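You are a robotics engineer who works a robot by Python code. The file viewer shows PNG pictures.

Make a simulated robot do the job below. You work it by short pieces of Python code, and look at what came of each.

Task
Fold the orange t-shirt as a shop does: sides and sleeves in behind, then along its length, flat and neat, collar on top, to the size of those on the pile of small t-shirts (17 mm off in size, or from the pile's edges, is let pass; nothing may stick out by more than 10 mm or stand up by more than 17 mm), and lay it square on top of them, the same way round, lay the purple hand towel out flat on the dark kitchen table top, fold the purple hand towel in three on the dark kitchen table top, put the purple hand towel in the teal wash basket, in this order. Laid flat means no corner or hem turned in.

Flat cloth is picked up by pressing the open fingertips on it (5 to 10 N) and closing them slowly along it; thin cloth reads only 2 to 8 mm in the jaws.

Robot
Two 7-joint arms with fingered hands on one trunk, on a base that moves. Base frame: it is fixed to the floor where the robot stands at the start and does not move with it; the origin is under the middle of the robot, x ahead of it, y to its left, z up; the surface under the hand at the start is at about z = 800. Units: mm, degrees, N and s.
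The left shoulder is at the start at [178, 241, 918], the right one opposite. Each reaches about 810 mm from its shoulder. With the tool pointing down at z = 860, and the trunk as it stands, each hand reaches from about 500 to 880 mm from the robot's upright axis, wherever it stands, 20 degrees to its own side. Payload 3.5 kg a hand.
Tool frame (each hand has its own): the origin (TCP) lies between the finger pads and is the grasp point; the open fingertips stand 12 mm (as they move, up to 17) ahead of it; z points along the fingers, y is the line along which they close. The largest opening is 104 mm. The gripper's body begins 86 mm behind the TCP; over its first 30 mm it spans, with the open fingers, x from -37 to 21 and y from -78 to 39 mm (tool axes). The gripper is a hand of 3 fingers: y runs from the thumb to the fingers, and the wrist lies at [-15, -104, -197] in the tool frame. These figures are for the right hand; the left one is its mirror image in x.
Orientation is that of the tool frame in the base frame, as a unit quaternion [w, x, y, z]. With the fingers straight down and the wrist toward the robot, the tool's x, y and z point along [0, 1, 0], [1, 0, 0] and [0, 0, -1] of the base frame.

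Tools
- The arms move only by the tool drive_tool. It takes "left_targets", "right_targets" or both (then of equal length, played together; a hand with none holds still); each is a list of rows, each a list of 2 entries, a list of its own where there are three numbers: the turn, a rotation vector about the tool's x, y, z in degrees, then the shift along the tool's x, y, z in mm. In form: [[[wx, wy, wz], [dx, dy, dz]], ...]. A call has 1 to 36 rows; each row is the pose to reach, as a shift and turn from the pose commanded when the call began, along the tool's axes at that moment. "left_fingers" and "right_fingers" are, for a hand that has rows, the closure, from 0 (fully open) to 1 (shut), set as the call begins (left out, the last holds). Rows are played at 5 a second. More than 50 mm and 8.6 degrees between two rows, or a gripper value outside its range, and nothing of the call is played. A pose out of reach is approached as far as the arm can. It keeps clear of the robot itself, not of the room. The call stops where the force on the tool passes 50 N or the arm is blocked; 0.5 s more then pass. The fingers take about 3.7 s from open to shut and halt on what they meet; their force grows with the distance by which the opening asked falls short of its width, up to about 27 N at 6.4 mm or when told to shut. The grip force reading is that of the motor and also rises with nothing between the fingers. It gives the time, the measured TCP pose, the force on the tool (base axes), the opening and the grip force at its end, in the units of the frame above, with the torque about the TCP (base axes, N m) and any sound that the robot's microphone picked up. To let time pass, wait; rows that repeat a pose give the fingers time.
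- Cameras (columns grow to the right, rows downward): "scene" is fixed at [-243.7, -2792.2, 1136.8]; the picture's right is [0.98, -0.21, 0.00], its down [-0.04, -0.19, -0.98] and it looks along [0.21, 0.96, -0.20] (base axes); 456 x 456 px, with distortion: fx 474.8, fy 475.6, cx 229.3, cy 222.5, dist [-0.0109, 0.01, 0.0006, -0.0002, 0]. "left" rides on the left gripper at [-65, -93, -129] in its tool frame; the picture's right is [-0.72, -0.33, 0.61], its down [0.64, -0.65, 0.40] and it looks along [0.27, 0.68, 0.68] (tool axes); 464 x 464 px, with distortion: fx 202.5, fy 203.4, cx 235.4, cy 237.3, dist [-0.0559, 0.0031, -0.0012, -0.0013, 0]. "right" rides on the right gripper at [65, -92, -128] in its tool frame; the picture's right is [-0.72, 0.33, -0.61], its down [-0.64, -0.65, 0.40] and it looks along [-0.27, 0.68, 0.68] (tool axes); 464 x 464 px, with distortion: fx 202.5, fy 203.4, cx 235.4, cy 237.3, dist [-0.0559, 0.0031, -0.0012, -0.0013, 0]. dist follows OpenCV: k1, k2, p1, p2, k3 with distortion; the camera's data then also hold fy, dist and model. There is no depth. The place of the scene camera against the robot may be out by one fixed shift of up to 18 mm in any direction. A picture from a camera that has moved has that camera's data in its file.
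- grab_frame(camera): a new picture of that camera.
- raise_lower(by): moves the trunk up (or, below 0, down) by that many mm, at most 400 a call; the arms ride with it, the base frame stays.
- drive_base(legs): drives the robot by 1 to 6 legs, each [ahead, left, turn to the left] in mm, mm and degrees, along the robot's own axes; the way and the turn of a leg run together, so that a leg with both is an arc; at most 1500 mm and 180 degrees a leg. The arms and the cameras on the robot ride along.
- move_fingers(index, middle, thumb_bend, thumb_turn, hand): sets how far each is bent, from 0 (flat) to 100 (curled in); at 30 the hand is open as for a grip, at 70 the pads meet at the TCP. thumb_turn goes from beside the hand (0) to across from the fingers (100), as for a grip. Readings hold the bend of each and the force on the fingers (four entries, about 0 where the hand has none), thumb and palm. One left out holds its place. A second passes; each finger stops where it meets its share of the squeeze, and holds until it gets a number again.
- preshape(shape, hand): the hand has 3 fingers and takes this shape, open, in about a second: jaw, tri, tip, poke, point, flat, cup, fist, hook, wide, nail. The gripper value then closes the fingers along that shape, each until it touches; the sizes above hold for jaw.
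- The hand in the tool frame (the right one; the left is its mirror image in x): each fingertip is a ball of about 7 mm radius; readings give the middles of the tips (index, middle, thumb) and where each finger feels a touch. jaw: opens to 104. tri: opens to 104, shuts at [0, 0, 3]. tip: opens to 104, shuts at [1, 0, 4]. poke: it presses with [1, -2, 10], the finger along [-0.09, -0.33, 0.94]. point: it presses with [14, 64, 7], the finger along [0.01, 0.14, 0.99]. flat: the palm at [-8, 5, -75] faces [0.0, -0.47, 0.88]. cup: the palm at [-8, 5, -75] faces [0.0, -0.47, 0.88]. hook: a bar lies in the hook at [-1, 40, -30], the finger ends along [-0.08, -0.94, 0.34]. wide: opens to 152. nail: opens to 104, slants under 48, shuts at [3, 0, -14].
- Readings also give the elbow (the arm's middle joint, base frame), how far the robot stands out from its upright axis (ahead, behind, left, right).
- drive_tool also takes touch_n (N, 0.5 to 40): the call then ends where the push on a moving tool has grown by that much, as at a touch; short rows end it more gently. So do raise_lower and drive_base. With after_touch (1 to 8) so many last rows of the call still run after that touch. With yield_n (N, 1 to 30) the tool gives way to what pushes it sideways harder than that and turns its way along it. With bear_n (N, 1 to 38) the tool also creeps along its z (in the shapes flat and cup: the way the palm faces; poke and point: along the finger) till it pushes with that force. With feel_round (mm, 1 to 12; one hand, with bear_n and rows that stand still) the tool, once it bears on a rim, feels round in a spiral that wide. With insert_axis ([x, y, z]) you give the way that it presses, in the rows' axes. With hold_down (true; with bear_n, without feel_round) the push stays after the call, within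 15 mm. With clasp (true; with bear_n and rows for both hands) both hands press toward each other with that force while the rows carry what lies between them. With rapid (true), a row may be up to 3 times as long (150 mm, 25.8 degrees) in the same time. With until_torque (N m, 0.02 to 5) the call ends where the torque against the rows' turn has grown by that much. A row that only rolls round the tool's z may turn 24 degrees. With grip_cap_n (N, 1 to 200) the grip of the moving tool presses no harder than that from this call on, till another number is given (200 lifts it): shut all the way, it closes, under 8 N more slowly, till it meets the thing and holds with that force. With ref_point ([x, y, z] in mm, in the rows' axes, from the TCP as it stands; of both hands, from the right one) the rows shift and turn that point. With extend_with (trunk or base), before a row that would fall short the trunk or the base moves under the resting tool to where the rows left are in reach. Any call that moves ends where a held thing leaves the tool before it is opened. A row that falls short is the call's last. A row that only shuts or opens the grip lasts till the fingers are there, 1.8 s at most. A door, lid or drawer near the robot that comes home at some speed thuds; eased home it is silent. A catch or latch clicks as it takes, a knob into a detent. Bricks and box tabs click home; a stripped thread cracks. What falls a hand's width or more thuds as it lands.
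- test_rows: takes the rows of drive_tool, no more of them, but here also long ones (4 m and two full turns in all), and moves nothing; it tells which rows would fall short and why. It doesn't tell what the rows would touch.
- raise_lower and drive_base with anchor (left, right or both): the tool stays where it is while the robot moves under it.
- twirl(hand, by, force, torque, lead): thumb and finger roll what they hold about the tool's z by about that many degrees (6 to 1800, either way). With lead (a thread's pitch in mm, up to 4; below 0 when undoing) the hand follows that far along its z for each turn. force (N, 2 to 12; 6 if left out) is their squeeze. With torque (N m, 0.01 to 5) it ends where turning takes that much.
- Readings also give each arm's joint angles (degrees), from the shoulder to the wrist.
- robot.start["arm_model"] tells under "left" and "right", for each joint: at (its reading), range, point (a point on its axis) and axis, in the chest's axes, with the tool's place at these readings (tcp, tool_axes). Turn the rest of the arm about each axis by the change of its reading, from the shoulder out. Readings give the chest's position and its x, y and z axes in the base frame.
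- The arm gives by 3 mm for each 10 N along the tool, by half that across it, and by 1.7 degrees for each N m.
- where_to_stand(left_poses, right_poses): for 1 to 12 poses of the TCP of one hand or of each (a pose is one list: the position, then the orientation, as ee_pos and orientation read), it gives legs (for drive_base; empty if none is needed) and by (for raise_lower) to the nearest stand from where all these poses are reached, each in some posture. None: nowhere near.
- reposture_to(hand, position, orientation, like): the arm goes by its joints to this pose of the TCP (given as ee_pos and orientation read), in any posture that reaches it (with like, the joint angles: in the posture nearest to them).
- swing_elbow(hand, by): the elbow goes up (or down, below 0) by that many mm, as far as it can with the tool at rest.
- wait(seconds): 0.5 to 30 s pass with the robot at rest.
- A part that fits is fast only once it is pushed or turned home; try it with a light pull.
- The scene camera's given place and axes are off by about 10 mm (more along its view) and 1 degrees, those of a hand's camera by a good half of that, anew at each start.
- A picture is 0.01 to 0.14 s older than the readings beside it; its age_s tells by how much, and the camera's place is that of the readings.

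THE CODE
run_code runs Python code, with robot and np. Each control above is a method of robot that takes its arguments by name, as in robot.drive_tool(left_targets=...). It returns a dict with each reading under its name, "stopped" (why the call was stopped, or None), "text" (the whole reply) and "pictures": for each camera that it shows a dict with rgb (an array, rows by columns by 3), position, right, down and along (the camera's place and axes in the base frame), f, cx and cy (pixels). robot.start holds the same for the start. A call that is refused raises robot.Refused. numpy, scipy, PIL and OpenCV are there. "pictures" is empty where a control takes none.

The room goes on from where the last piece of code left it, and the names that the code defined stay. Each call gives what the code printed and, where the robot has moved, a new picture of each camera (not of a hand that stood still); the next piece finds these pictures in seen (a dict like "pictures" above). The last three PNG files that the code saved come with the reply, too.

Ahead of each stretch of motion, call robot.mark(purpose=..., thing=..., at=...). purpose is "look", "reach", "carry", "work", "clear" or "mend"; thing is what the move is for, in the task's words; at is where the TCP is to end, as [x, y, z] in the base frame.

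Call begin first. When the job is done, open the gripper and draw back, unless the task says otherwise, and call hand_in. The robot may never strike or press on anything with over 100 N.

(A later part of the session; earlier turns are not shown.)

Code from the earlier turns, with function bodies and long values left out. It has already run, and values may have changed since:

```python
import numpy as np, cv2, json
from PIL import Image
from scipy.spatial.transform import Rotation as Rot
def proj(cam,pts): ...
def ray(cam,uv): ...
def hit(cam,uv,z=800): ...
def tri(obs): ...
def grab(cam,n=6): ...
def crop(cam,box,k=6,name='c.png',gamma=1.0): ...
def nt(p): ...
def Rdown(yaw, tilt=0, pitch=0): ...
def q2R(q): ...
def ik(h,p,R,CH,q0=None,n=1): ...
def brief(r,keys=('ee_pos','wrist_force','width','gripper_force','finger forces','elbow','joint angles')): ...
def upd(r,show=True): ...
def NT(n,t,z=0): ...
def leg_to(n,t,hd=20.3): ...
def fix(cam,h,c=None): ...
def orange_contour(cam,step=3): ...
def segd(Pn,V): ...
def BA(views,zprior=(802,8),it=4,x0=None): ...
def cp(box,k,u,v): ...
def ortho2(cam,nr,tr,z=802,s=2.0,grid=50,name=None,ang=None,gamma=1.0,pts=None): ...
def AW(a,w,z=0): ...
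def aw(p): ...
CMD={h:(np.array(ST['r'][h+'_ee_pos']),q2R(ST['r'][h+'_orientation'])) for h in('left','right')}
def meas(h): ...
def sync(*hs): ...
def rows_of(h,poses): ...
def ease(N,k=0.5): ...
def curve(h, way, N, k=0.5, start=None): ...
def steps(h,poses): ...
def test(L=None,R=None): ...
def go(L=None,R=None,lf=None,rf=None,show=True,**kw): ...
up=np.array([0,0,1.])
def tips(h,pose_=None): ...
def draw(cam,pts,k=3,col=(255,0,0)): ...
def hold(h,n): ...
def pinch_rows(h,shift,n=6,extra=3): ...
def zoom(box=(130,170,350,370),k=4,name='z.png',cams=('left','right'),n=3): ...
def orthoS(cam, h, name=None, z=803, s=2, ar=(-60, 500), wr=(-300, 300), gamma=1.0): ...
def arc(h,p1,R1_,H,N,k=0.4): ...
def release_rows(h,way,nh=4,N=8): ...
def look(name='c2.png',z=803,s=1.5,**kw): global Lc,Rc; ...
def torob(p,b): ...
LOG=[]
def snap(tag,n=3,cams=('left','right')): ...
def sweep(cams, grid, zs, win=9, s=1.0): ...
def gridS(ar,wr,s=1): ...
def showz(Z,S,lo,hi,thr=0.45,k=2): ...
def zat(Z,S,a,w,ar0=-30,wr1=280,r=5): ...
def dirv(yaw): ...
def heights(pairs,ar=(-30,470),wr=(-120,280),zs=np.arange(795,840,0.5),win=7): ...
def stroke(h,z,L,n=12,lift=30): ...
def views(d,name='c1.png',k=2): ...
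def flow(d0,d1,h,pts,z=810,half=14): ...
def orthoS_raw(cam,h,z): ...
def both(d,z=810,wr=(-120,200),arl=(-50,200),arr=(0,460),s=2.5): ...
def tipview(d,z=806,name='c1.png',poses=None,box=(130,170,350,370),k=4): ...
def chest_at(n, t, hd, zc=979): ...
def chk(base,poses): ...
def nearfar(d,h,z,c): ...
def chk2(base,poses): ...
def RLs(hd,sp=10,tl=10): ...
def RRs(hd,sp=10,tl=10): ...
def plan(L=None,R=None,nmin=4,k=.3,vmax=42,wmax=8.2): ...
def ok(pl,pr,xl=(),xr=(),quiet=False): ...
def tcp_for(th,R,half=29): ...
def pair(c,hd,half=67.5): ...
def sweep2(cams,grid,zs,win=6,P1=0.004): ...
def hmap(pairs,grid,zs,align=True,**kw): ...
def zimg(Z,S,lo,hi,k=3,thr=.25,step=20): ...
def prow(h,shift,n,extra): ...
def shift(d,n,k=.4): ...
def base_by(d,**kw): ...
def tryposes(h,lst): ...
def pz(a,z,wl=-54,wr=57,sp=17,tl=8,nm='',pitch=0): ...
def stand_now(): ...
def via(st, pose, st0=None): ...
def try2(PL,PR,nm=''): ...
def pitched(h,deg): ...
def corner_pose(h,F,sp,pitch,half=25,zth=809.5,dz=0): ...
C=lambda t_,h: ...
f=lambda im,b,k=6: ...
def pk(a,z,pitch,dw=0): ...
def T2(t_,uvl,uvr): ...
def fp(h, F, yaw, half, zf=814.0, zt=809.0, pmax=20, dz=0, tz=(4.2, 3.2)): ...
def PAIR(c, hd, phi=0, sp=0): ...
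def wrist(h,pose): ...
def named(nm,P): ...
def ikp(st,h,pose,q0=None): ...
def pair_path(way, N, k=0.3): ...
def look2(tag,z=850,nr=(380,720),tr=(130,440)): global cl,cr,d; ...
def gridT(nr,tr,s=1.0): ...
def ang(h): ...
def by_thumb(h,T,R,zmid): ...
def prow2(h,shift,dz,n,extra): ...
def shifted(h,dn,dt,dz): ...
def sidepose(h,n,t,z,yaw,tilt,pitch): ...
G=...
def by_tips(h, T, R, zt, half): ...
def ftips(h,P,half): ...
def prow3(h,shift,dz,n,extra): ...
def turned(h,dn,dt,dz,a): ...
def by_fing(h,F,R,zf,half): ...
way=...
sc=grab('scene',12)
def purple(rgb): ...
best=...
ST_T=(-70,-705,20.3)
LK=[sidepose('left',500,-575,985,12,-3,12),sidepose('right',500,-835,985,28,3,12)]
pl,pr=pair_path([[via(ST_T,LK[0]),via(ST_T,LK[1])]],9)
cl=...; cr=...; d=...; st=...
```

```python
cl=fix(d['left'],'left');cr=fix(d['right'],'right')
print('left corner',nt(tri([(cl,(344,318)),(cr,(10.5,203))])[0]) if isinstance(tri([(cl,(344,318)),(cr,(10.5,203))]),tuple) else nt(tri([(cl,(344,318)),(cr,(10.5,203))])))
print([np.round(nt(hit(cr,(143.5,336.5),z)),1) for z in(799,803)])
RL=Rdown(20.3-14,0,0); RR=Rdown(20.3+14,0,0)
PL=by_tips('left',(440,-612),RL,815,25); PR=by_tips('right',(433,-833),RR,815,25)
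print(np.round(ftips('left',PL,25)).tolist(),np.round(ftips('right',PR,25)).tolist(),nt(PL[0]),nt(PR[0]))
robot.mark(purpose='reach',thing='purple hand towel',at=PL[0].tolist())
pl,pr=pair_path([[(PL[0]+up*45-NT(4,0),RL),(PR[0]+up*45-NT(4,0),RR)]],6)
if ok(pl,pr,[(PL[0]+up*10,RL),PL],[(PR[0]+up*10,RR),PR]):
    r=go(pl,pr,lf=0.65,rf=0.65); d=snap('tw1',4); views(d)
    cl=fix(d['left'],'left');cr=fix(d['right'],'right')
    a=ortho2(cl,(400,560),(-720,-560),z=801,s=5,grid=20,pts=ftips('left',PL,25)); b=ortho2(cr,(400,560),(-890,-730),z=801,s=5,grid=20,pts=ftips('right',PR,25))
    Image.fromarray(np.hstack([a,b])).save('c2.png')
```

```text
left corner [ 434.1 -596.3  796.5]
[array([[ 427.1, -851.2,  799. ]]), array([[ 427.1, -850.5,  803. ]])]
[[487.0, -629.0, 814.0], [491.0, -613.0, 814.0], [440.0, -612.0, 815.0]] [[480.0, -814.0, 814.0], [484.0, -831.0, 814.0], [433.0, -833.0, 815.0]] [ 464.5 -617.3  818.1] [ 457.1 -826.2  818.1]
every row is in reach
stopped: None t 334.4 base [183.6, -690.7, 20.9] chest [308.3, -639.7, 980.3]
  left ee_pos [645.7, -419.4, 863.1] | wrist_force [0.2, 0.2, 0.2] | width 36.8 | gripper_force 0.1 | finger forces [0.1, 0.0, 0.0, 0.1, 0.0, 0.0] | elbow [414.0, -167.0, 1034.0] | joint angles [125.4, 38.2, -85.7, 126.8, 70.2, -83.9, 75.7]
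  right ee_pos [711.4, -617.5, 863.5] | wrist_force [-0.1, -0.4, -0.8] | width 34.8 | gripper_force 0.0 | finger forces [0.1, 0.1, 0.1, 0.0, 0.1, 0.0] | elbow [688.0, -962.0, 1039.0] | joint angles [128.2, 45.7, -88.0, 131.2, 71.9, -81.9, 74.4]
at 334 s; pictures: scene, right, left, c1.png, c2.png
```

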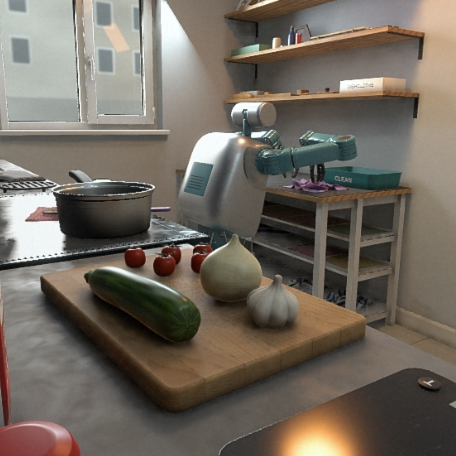

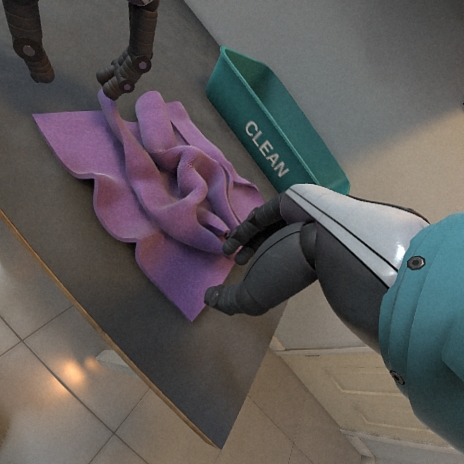

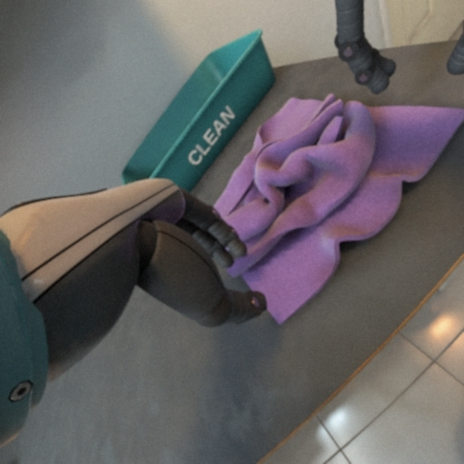

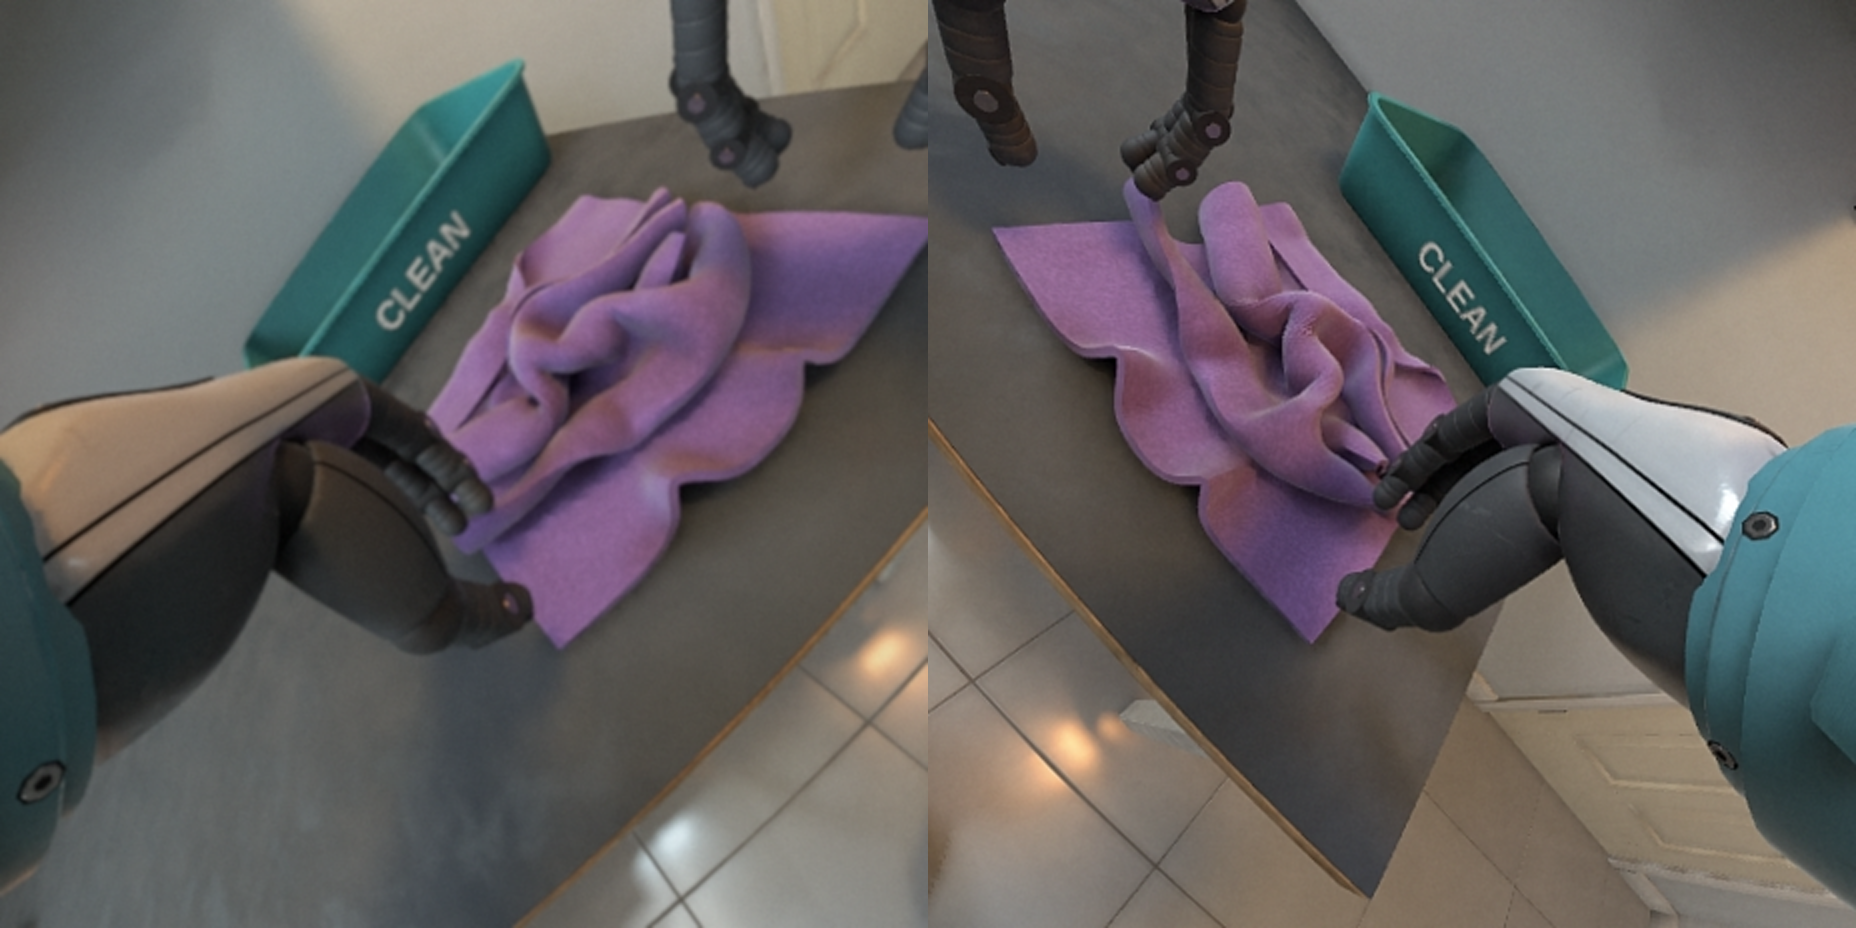

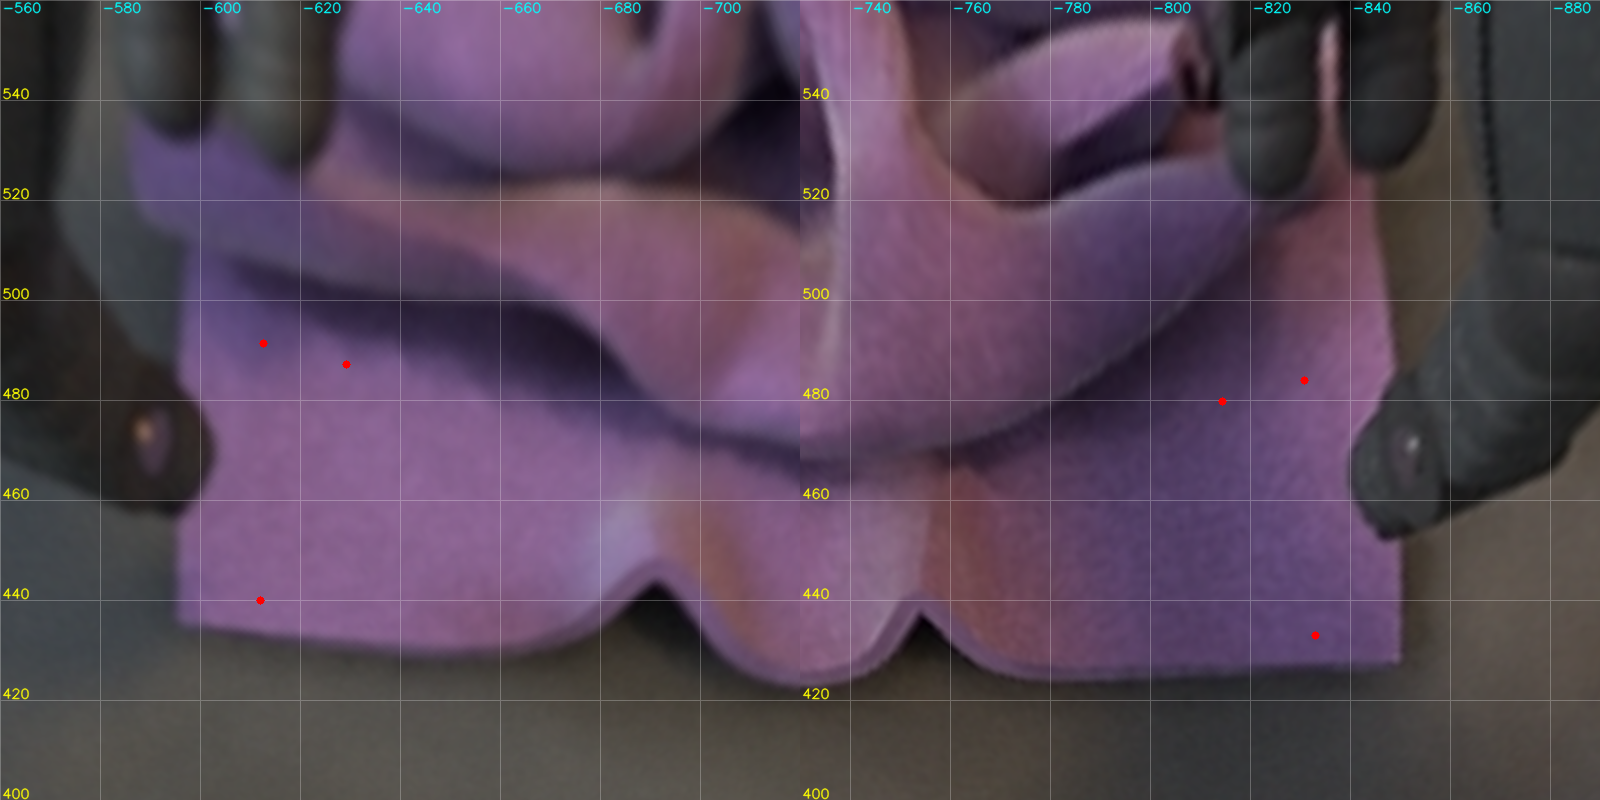

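```python
PL=by_tips('left',(437,-612),RL,817,22); PR=by_tips('right',(431,-833),RR,817,22)
pl,pr=pair_path([[(PL[0]+up*14-NT(3,0),RL),(PR[0]+up*14-NT(2,0),RR)],[PL,PR]],4)
if ok(pl,pr):
    r=go(pl,pr,lf=0.71,rf=0.71,show=False)
    r=go(hold('left',5),hold('right',5),bear_n=6)
    d=snap('tw2',3); views(d)
    print(np.round(nt(tips('left')),1),np.round(nt(tips('right')),1))
```

```text
every row is in reach
stopped: None t 337.1 base [183.6, -690.7, 20.9] chest [307.7, -639.8, 980.5]
  left ee_pos [643.9, -419.3, 815.0] | wrist_force [-0.3, 1.1, 5.1] | width 30.4 | gripper_force 0.0 | finger forces [0.0, 0.0, 0.0, 0.0, 0.0, 0.0] | elbow [416.0, -164.0, 1006.0] | joint angles [119.3, 38.7, -89.5, 129.6, 61.2, -82.0, 78.9]
  right ee_pos [710.8, -618.7, 814.3] | wrist_force [-0.1, 0.0, 6.8] | width 28.0 | gripper_force 0.0 | finger forces [0.0, 0.1, 0.0, 0.0, 0.0, 0.1] | elbow [693.0, -963.0, 1011.0] | joint angles [121.6, 46.3, -91.8, 134.0, 62.2, -79.9, 77.6]
[[ 478.7 -627.5  811.6]
 [ 482.6 -611.5  810.3]
 [ 435.6 -610.6  811.5]] [[ 471.4 -815.6  810.1]
 [ 476.3 -831.6  810.8]
 [ 430.6 -831.8  811.3]]
at 337 s; pictures: scene, right, left, c1.png
```

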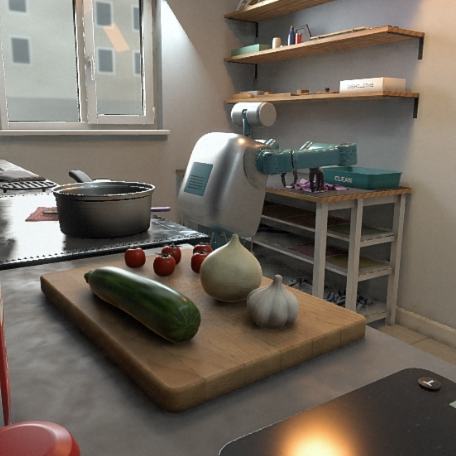

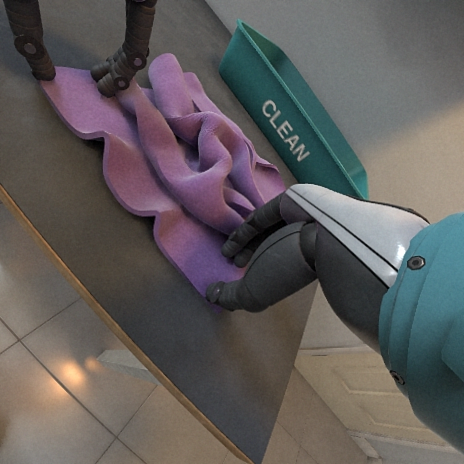

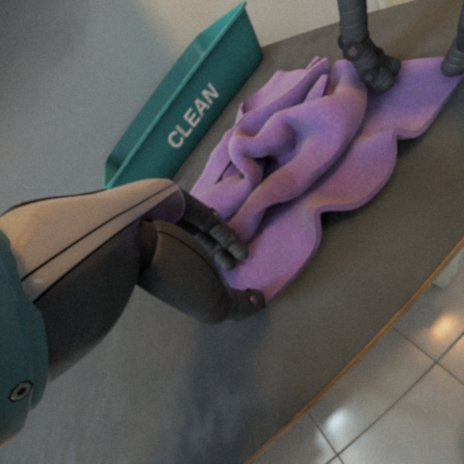

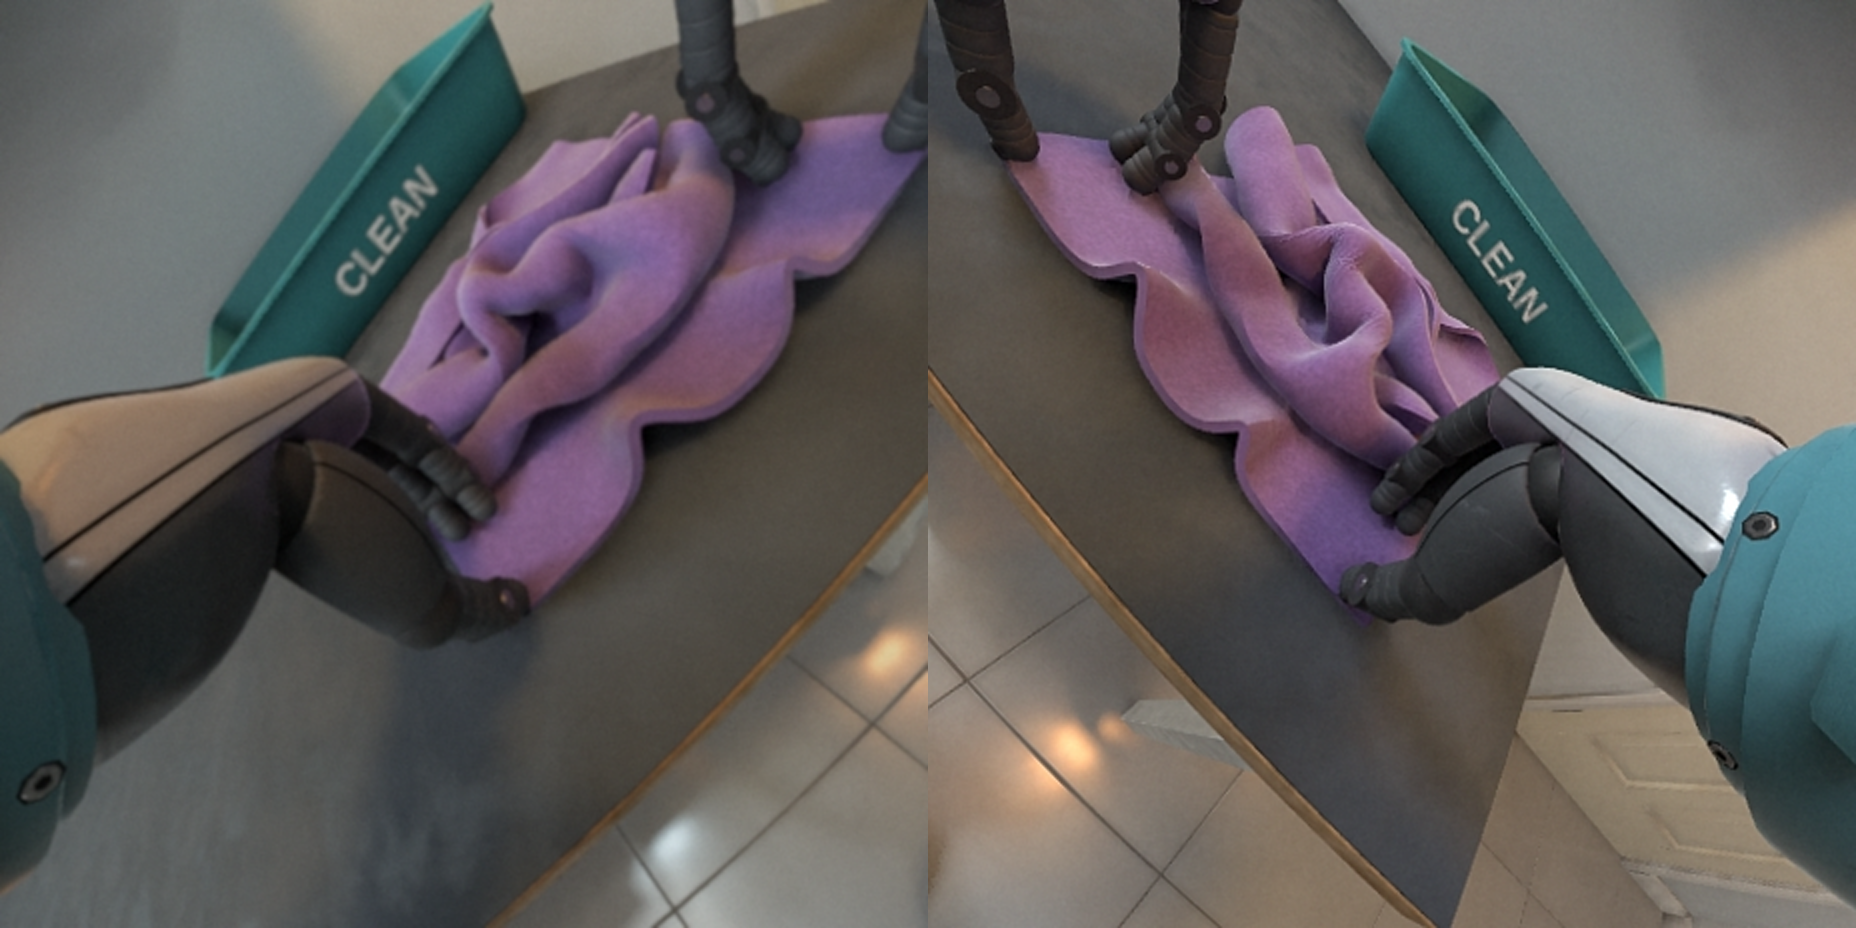

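```python
pl=prow('left',8,5,3); pr=prow('right',8,5,3)
r=go(pl,pr,lf=1,rf=1,bear_n=6)
d1=snap('tw3',2)
robot.mark(purpose='work',thing='purple hand towel',at=NT(440,-600,1290).tolist())
pl,pr=pair_path([[shifted('left',4,8,75),shifted('right',8,-8,75)]],4)
r=go(pl,pr); sync(); d=snap('tw4',3); views(d)
print(np.round(nt(tips('left')),1),np.round(nt(tips('right')),1))
```

```text
stopped: None t 339.2 base [183.5, -690.8, 20.9] chest [307.7, -639.9, 980.4]
  left ee_pos [651.8, -418.1, 815.2] | wrist_force [-1.0, 1.8, 5.3] | width 0.0 | gripper_force 26.8 | finger forces [0.0, 0.1, 0.1, 0.1, 0.1, 0.0] | elbow [419.0, -165.0, 1005.0] | joint angles [119.1, 38.2, -89.4, 127.7, 61.3, -81.4, 77.7]
  right ee_pos [716.5, -614.8, 814.4] | wrist_force [-1.0, -1.3, 4.6] | width 0.0 | gripper_force 27.4 | finger forces [0.0, 0.0, 0.1, 0.0, 0.0, 0.1] | elbow [694.0, -960.0, 1010.0] | joint angles [121.4, 45.7, -91.6, 132.2, 62.5, -79.4, 76.5]
stopped: None t 341.2 base [183.6, -690.8, 20.9] chest [308.3, -639.7, 980.7]
  left ee_pos [653.1, -409.4, 886.7] | wrist_force [0.4, 0.6, 0.2] | width 0.0 | gripper_force 27.6 | finger forces [0.0, 0.0, 0.0, 0.0, 0.0, 0.0] | elbow [410.0, -166.0, 1040.0] | joint angles [126.4, 38.7, -82.8, 123.4, 73.4, -85.0, 71.2]
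  right ee_pos [727.7, -619.5, 886.9] | wrist_force [0.1, -0.1, -0.1] | width 0.0 | gripper_force 26.8 | finger forces [0.0, 0.1, 0.1, 0.0, 0.1, 0.0] | elbow [685.0, -965.0, 1044.0] | joint angles [129.3, 46.1, -85.5, 126.8, 75.4, -82.6, 69.1]
[[ 472.3 -616.6  882.7]
 [ 478.1 -601.8  883. ]
 [ 461.8 -607.6  883.9]] [[ 468.8 -827.   882.8]
 [ 473.5 -843.7  883.2]
 [ 456.1 -836.7  882.2]]
at 341 s; pictures: scene, right, left, c1.png
```

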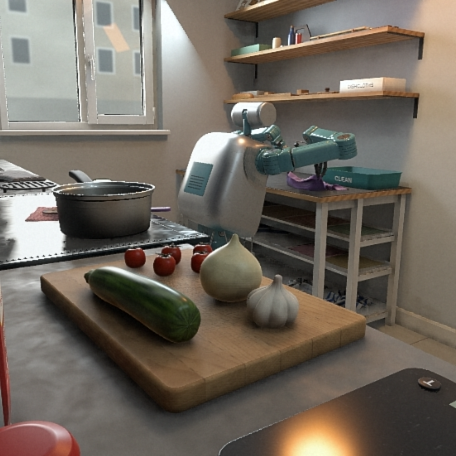

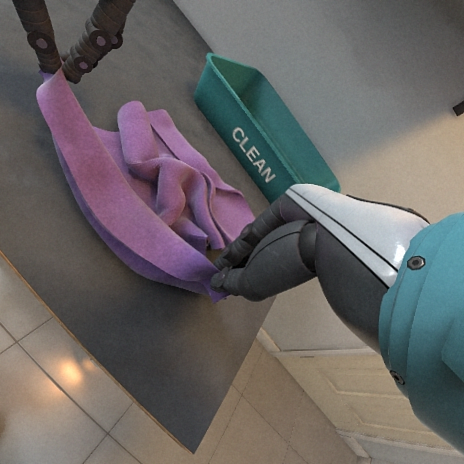

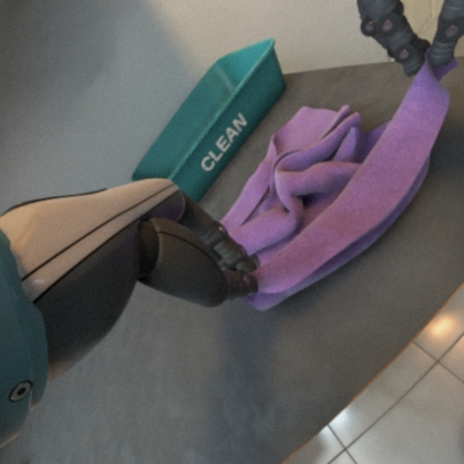

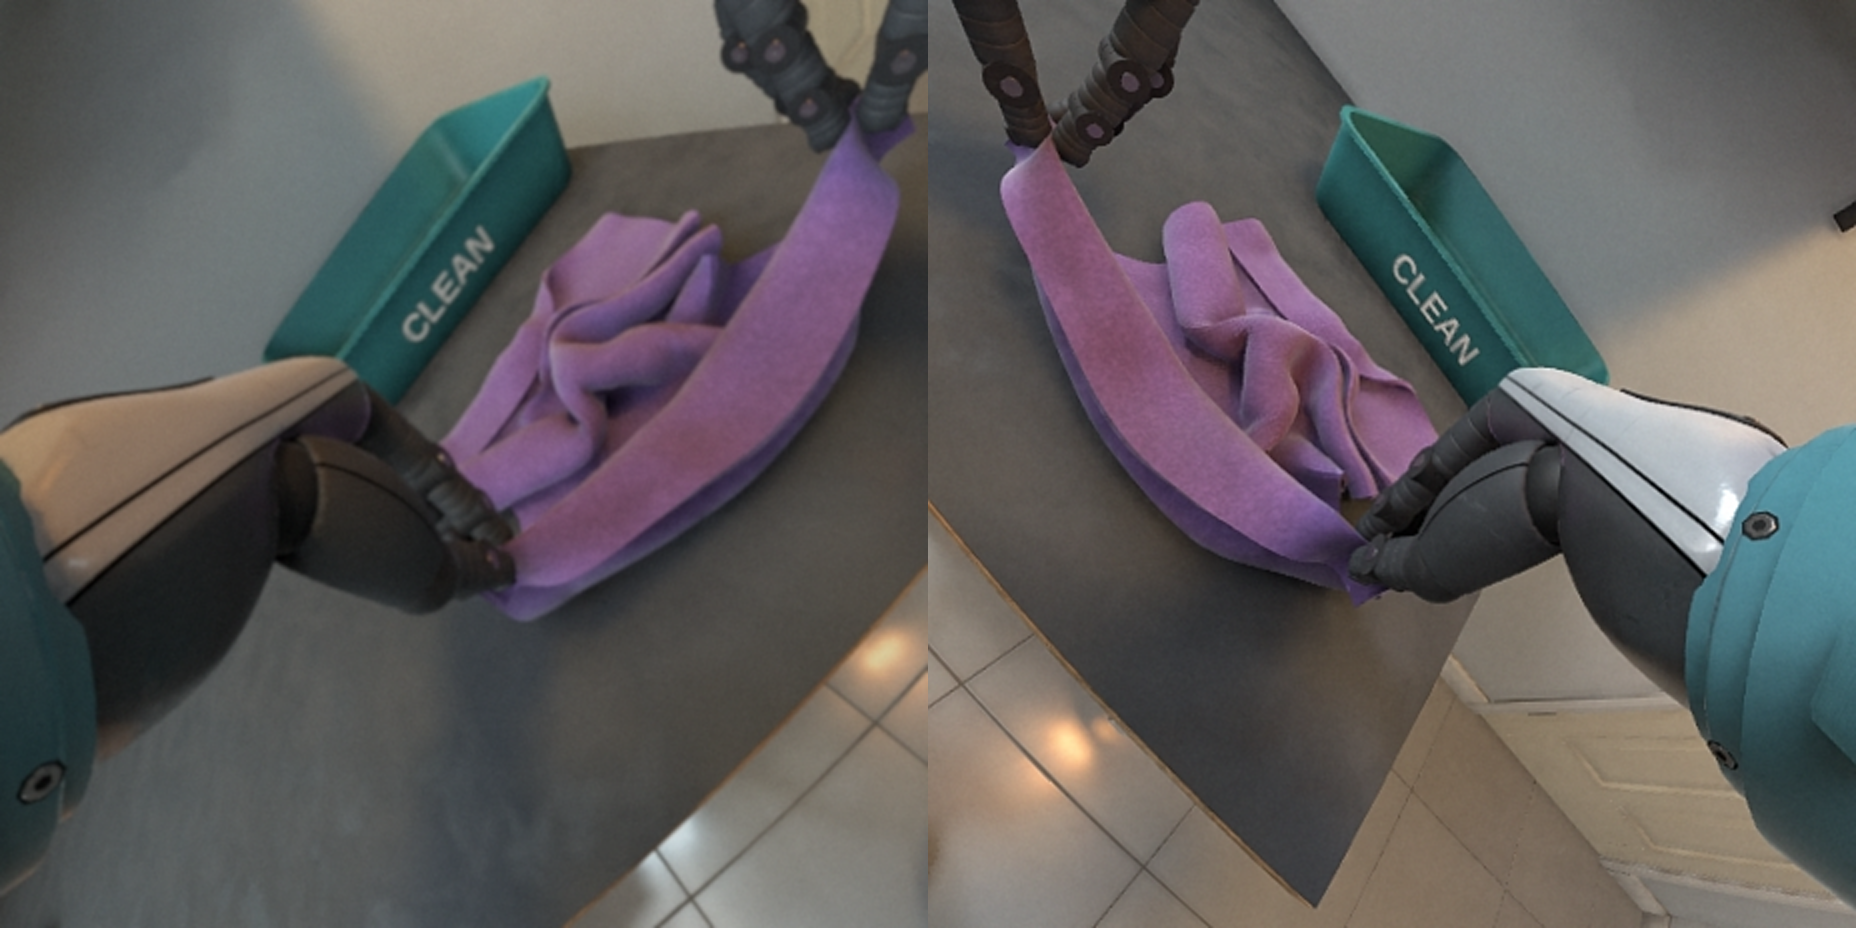

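```python
def TW(n,tc,z,sp,pitch,splay=14,hd=20.3):
    # both hands on the towel's edge: rigid pitch about the line between the hands
    out=[]
    for s in(1,-1):
        R=Rot.from_euler('z',hd,degrees=True).as_matrix()@Rot.from_euler('y',pitch,degrees=True).as_matrix()@Rdown(-s*splay)
        out.append((NT(n,tc,z)+Rot.from_euler('z',hd,degrees=True).as_matrix()@np.array([0,s*sp/2,0]),R))
    return out
print(np.round(TW(0,0,0,0,-20,0)[0][1]-Rdown(20.3,0,-20),3).max())
way=[TW(475,-721,1020,243,-12),TW(470,-718,1180,248,-33),TW(455,-715,1335,248,-55)]
for P in way:
    out=[]
    for h,p in zip(('left','right'),P):
        e,q,el=ikp(st,h,p); out.append(f"{h[0]} e{e:.0f} q{np.round(q).astype(int).tolist()} el{np.round(el).astype(int).tolist()}")
    print(' | '.join(out))
pl,pr=pair_path(way,16)
print(steps('left',pl),steps('right',pr)); ok(pl,pr)
```

```text
0.0
l e0 q[137, 38, -71, 118, 78, -93, 64] el[308, -302, 1087] | r e0 q[139, 44, -72, 120, 80, -92, 62] el[298, -1138, 1085]
l e0 q[144, 32, -56, 109, 67, -102, 52] el[302, -329, 1127] | r e0 q[144, 35, -55, 110, 68, -102, 51] el[303, -1103, 1122]
l e0 q[159, 29, -59, 95, 58, -90, 42] el[259, -342, 1183] | r e0 q[151, 26, -45, 96, 50, -100, 35] el[297, -1060, 1163]
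(np.float64(32.87279225706819), np.float64(4.386722451417317)) (np.float64(32.85350064837301), np.float64(4.386722451417314))
every row is in reach
at 341 s; pictures: scene
```

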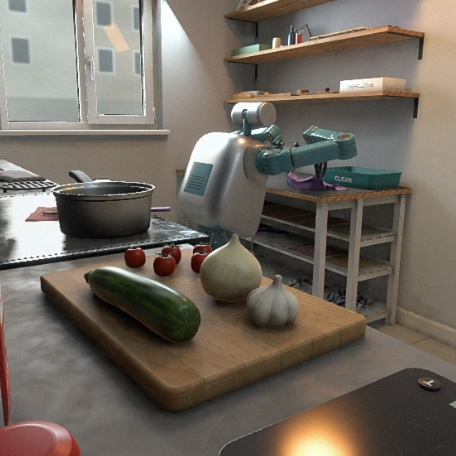

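```python
r=go(pl,pr); d=snap('tw5',3,cams=('left','right','scene')); views(d)
crop(d['scene'],(230,60,400,230),6,'c2.png',gamma=0.8)
```

```text
stopped: None t 345.1 base [183.6, -690.7, 20.9] chest [307.9, -639.8, 981.8]
  left ee_pos [633.2, -396.6, 1334.4] | wrist_force [2.3, -1.8, 3.4] | width 0.0 | gripper_force 27.4 | finger forces [0.0, 0.1, 0.0, 0.1, 0.0, 0.0] | elbow [371.0, -230.9, 1182.0] | joint angles [156.8, 27.7, -56.7, 95.6, 56.2, -92.5, 41.5]
  right ee_pos [718.6, -628.8, 1334.5] | wrist_force [-2.7, 2.7, -2.5] | width 0.0 | gripper_force 27.1 | finger forces [0.0, 0.0, 0.1, 0.0, 0.0, 0.0] | elbow [627.0, -922.0, 1177.0] | joint angles [156.8, 31.3, -56.5, 97.4, 57.5, -92.3, 40.8]
at 347 s; pictures: scene, right, left, c1.png, c2.png
```

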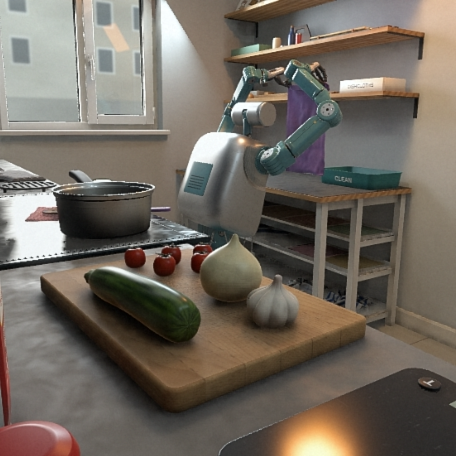

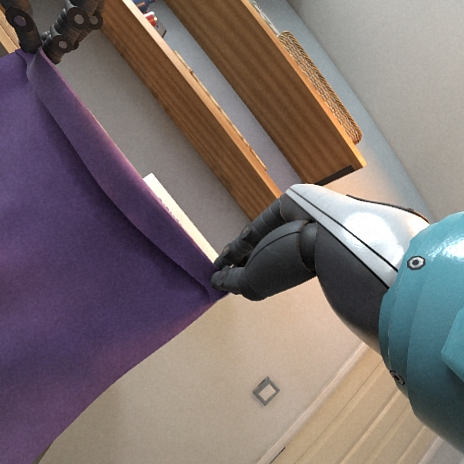

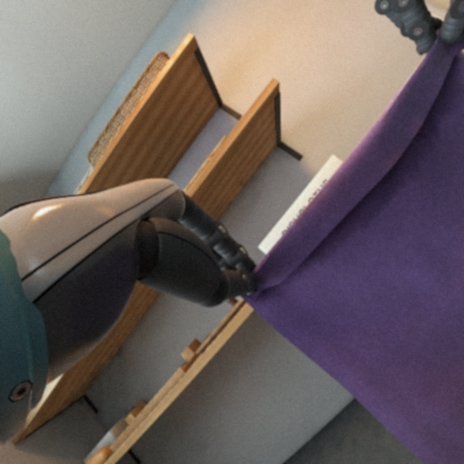

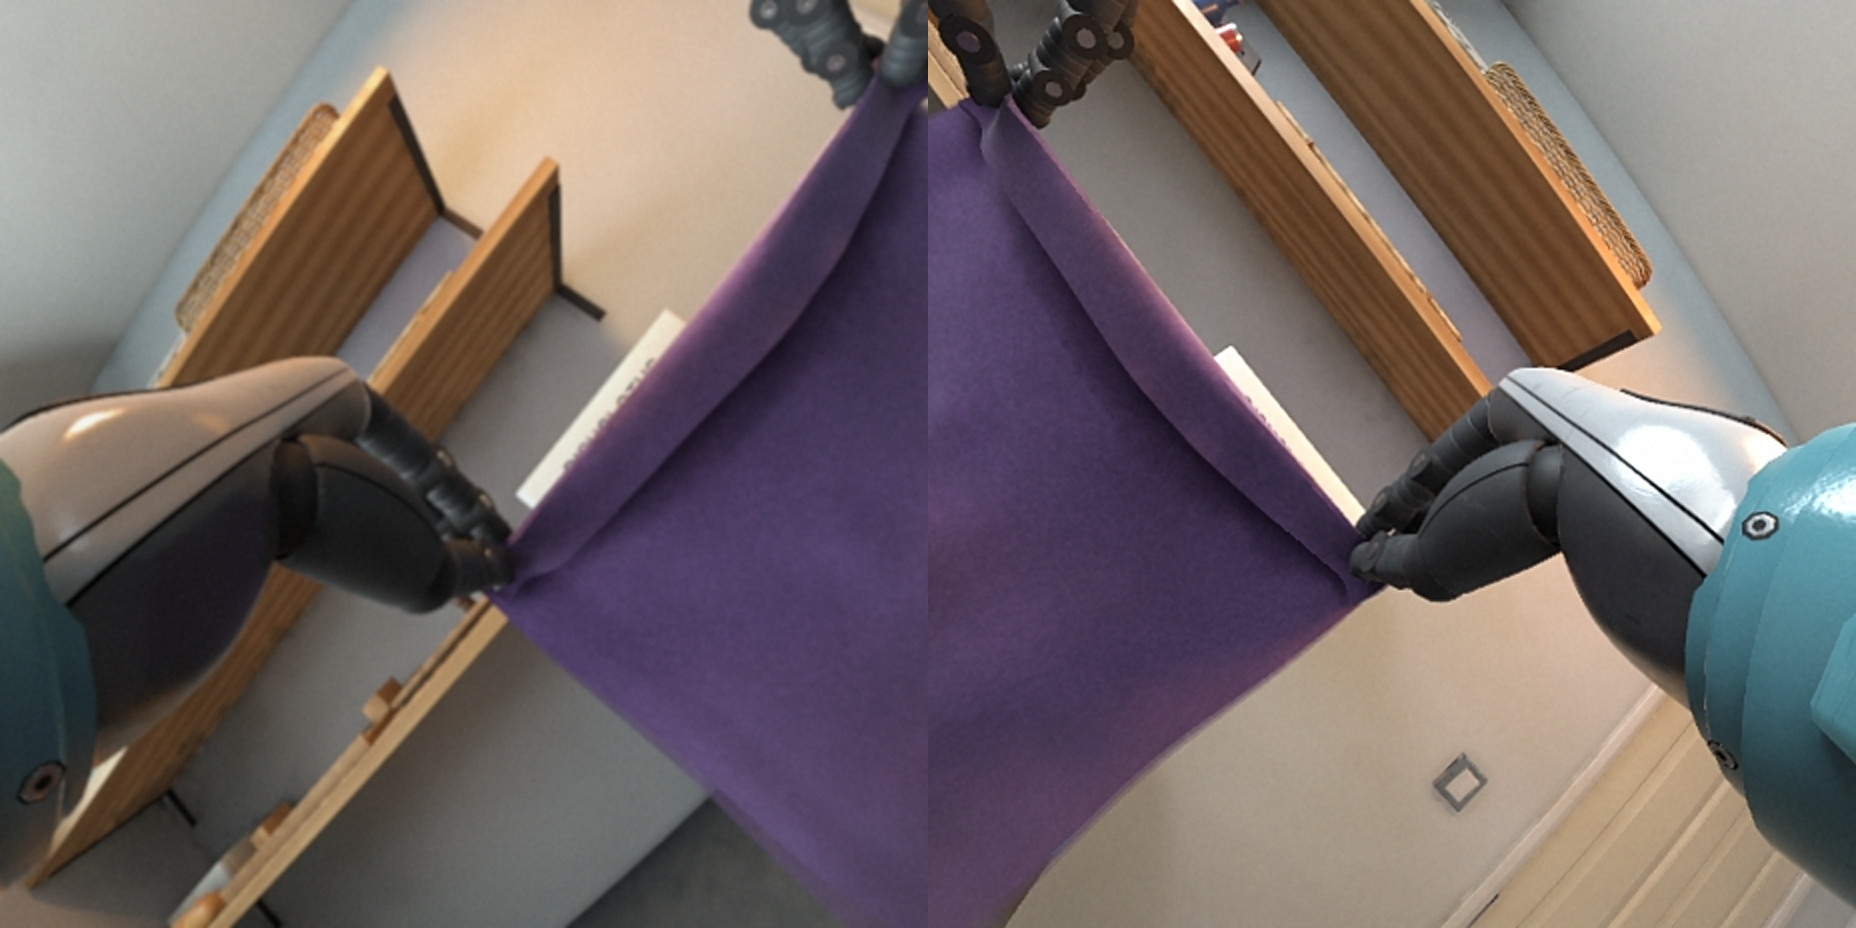

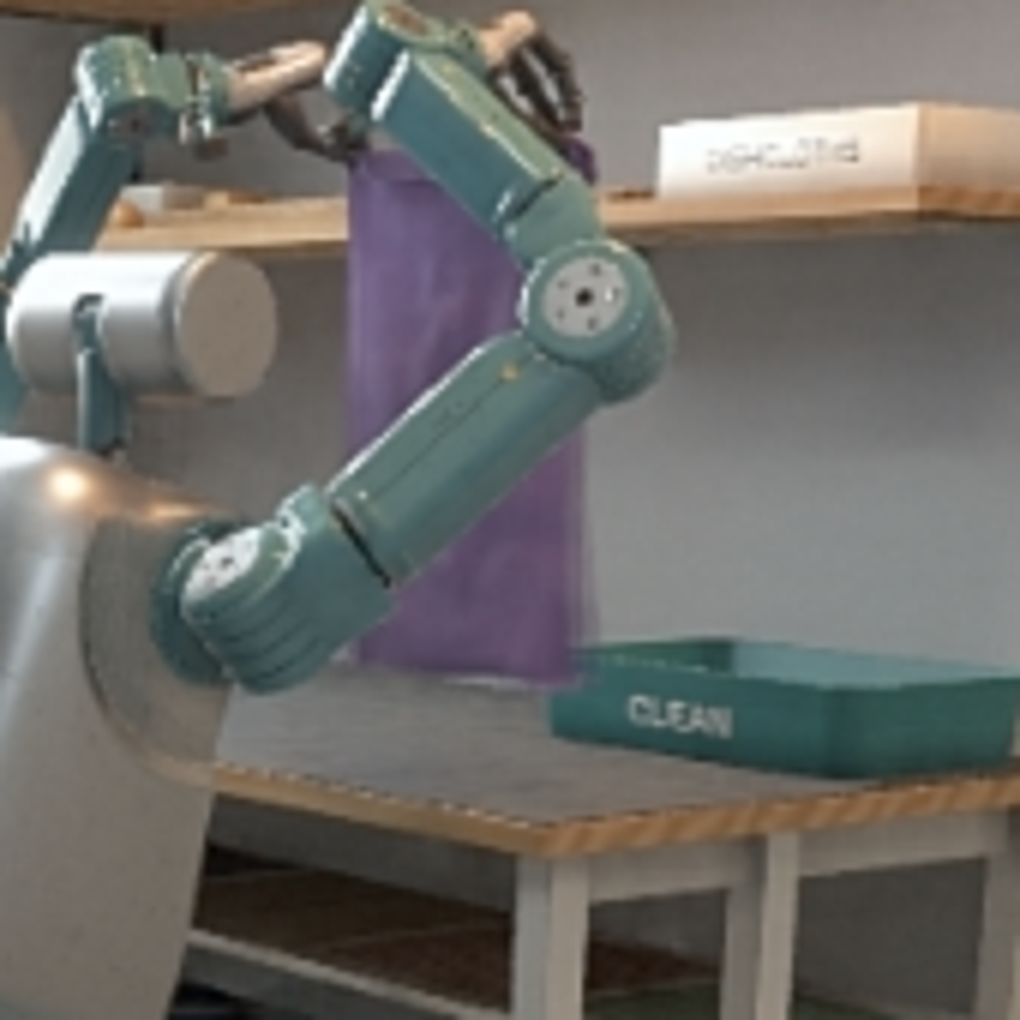

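```python
sc=grab('scene',3)
def hitn(cam,uv,n0):
    o=np.array(cam['position']); p=hit(cam,uv,0)[0] if False else None
    v=np.ravel(ray(cam,uv)); v=v[-3:]; s=(n0-nt(o)[0])/nt(v)[0]; return nt(o+s*v)
def hitt(cam,uv,t0):
    o=np.array(cam['position']); v=np.ravel(ray(cam,uv))[-3:]; s=(t0-nt(o)[1])/nt(v)[1]; return nt(o+s*v)
print(proj(sc,np.array([meas('right')[0],meas('left')[0]])))
print(hitt(sc,(326,84),-850),hitt(sc,(326,174),-850))
robot.mark(purpose='carry',thing='purple hand towel',at=NT(870,-138,830).tolist())
r=upd(robot.drive_base(legs=[leg_to(-172,-258,20.3)])); sync(); st=stand_now(); print(st,nt(CMD['left'][0]),nt(CMD['right'][0]))
d=snap('tw6',1,cams=('left','right','scene')); views(d)
crop(d['scene'],(170,60,340,230),6,'c2.png',gamma=0.8)
```

```text
[[330.4  83.5]
 [296.   87. ]]
[ 417.4 -850.  1329.5] [ 440.  -850.   910.1]
stopped: None t 353.3 base [-72.1, -299.2, 19.9] chest [55.1, -251.1, 981.8]
  left ee_pos [384.0, -12.5, 1334.0] | wrist_force [3.0, -2.0, 3.8] | width 0.0 | gripper_force 26.7 | finger forces [0.0, 0.0, 0.1, 0.0, 0.1, 0.0] | elbow [124.0, 157.0, 1182.0] | joint angles [156.8, 27.8, -56.8, 95.7, 56.2, -92.5, 41.6]
  right ee_pos [466.2, -246.2, 1334.2] | wrist_force [-2.7, 2.7, -1.8] | width 0.0 | gripper_force 27.1 | finger forces [0.1, 0.1, 0.0, 0.0, 0.0, 0.1] | elbow [370.0, -538.0, 1177.0] | joint angles [156.8, 31.4, -56.5, 97.4, 57.5, -92.1, 40.8]
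(np.float64(-171.42493913623596), np.float64(-255.60230875744801), 19.9) [ 355.8 -144.9 1334. ] [ 351.8 -392.6 1334.2]
at 354 s; pictures: scene, right, left, c1.png, c2.png
```

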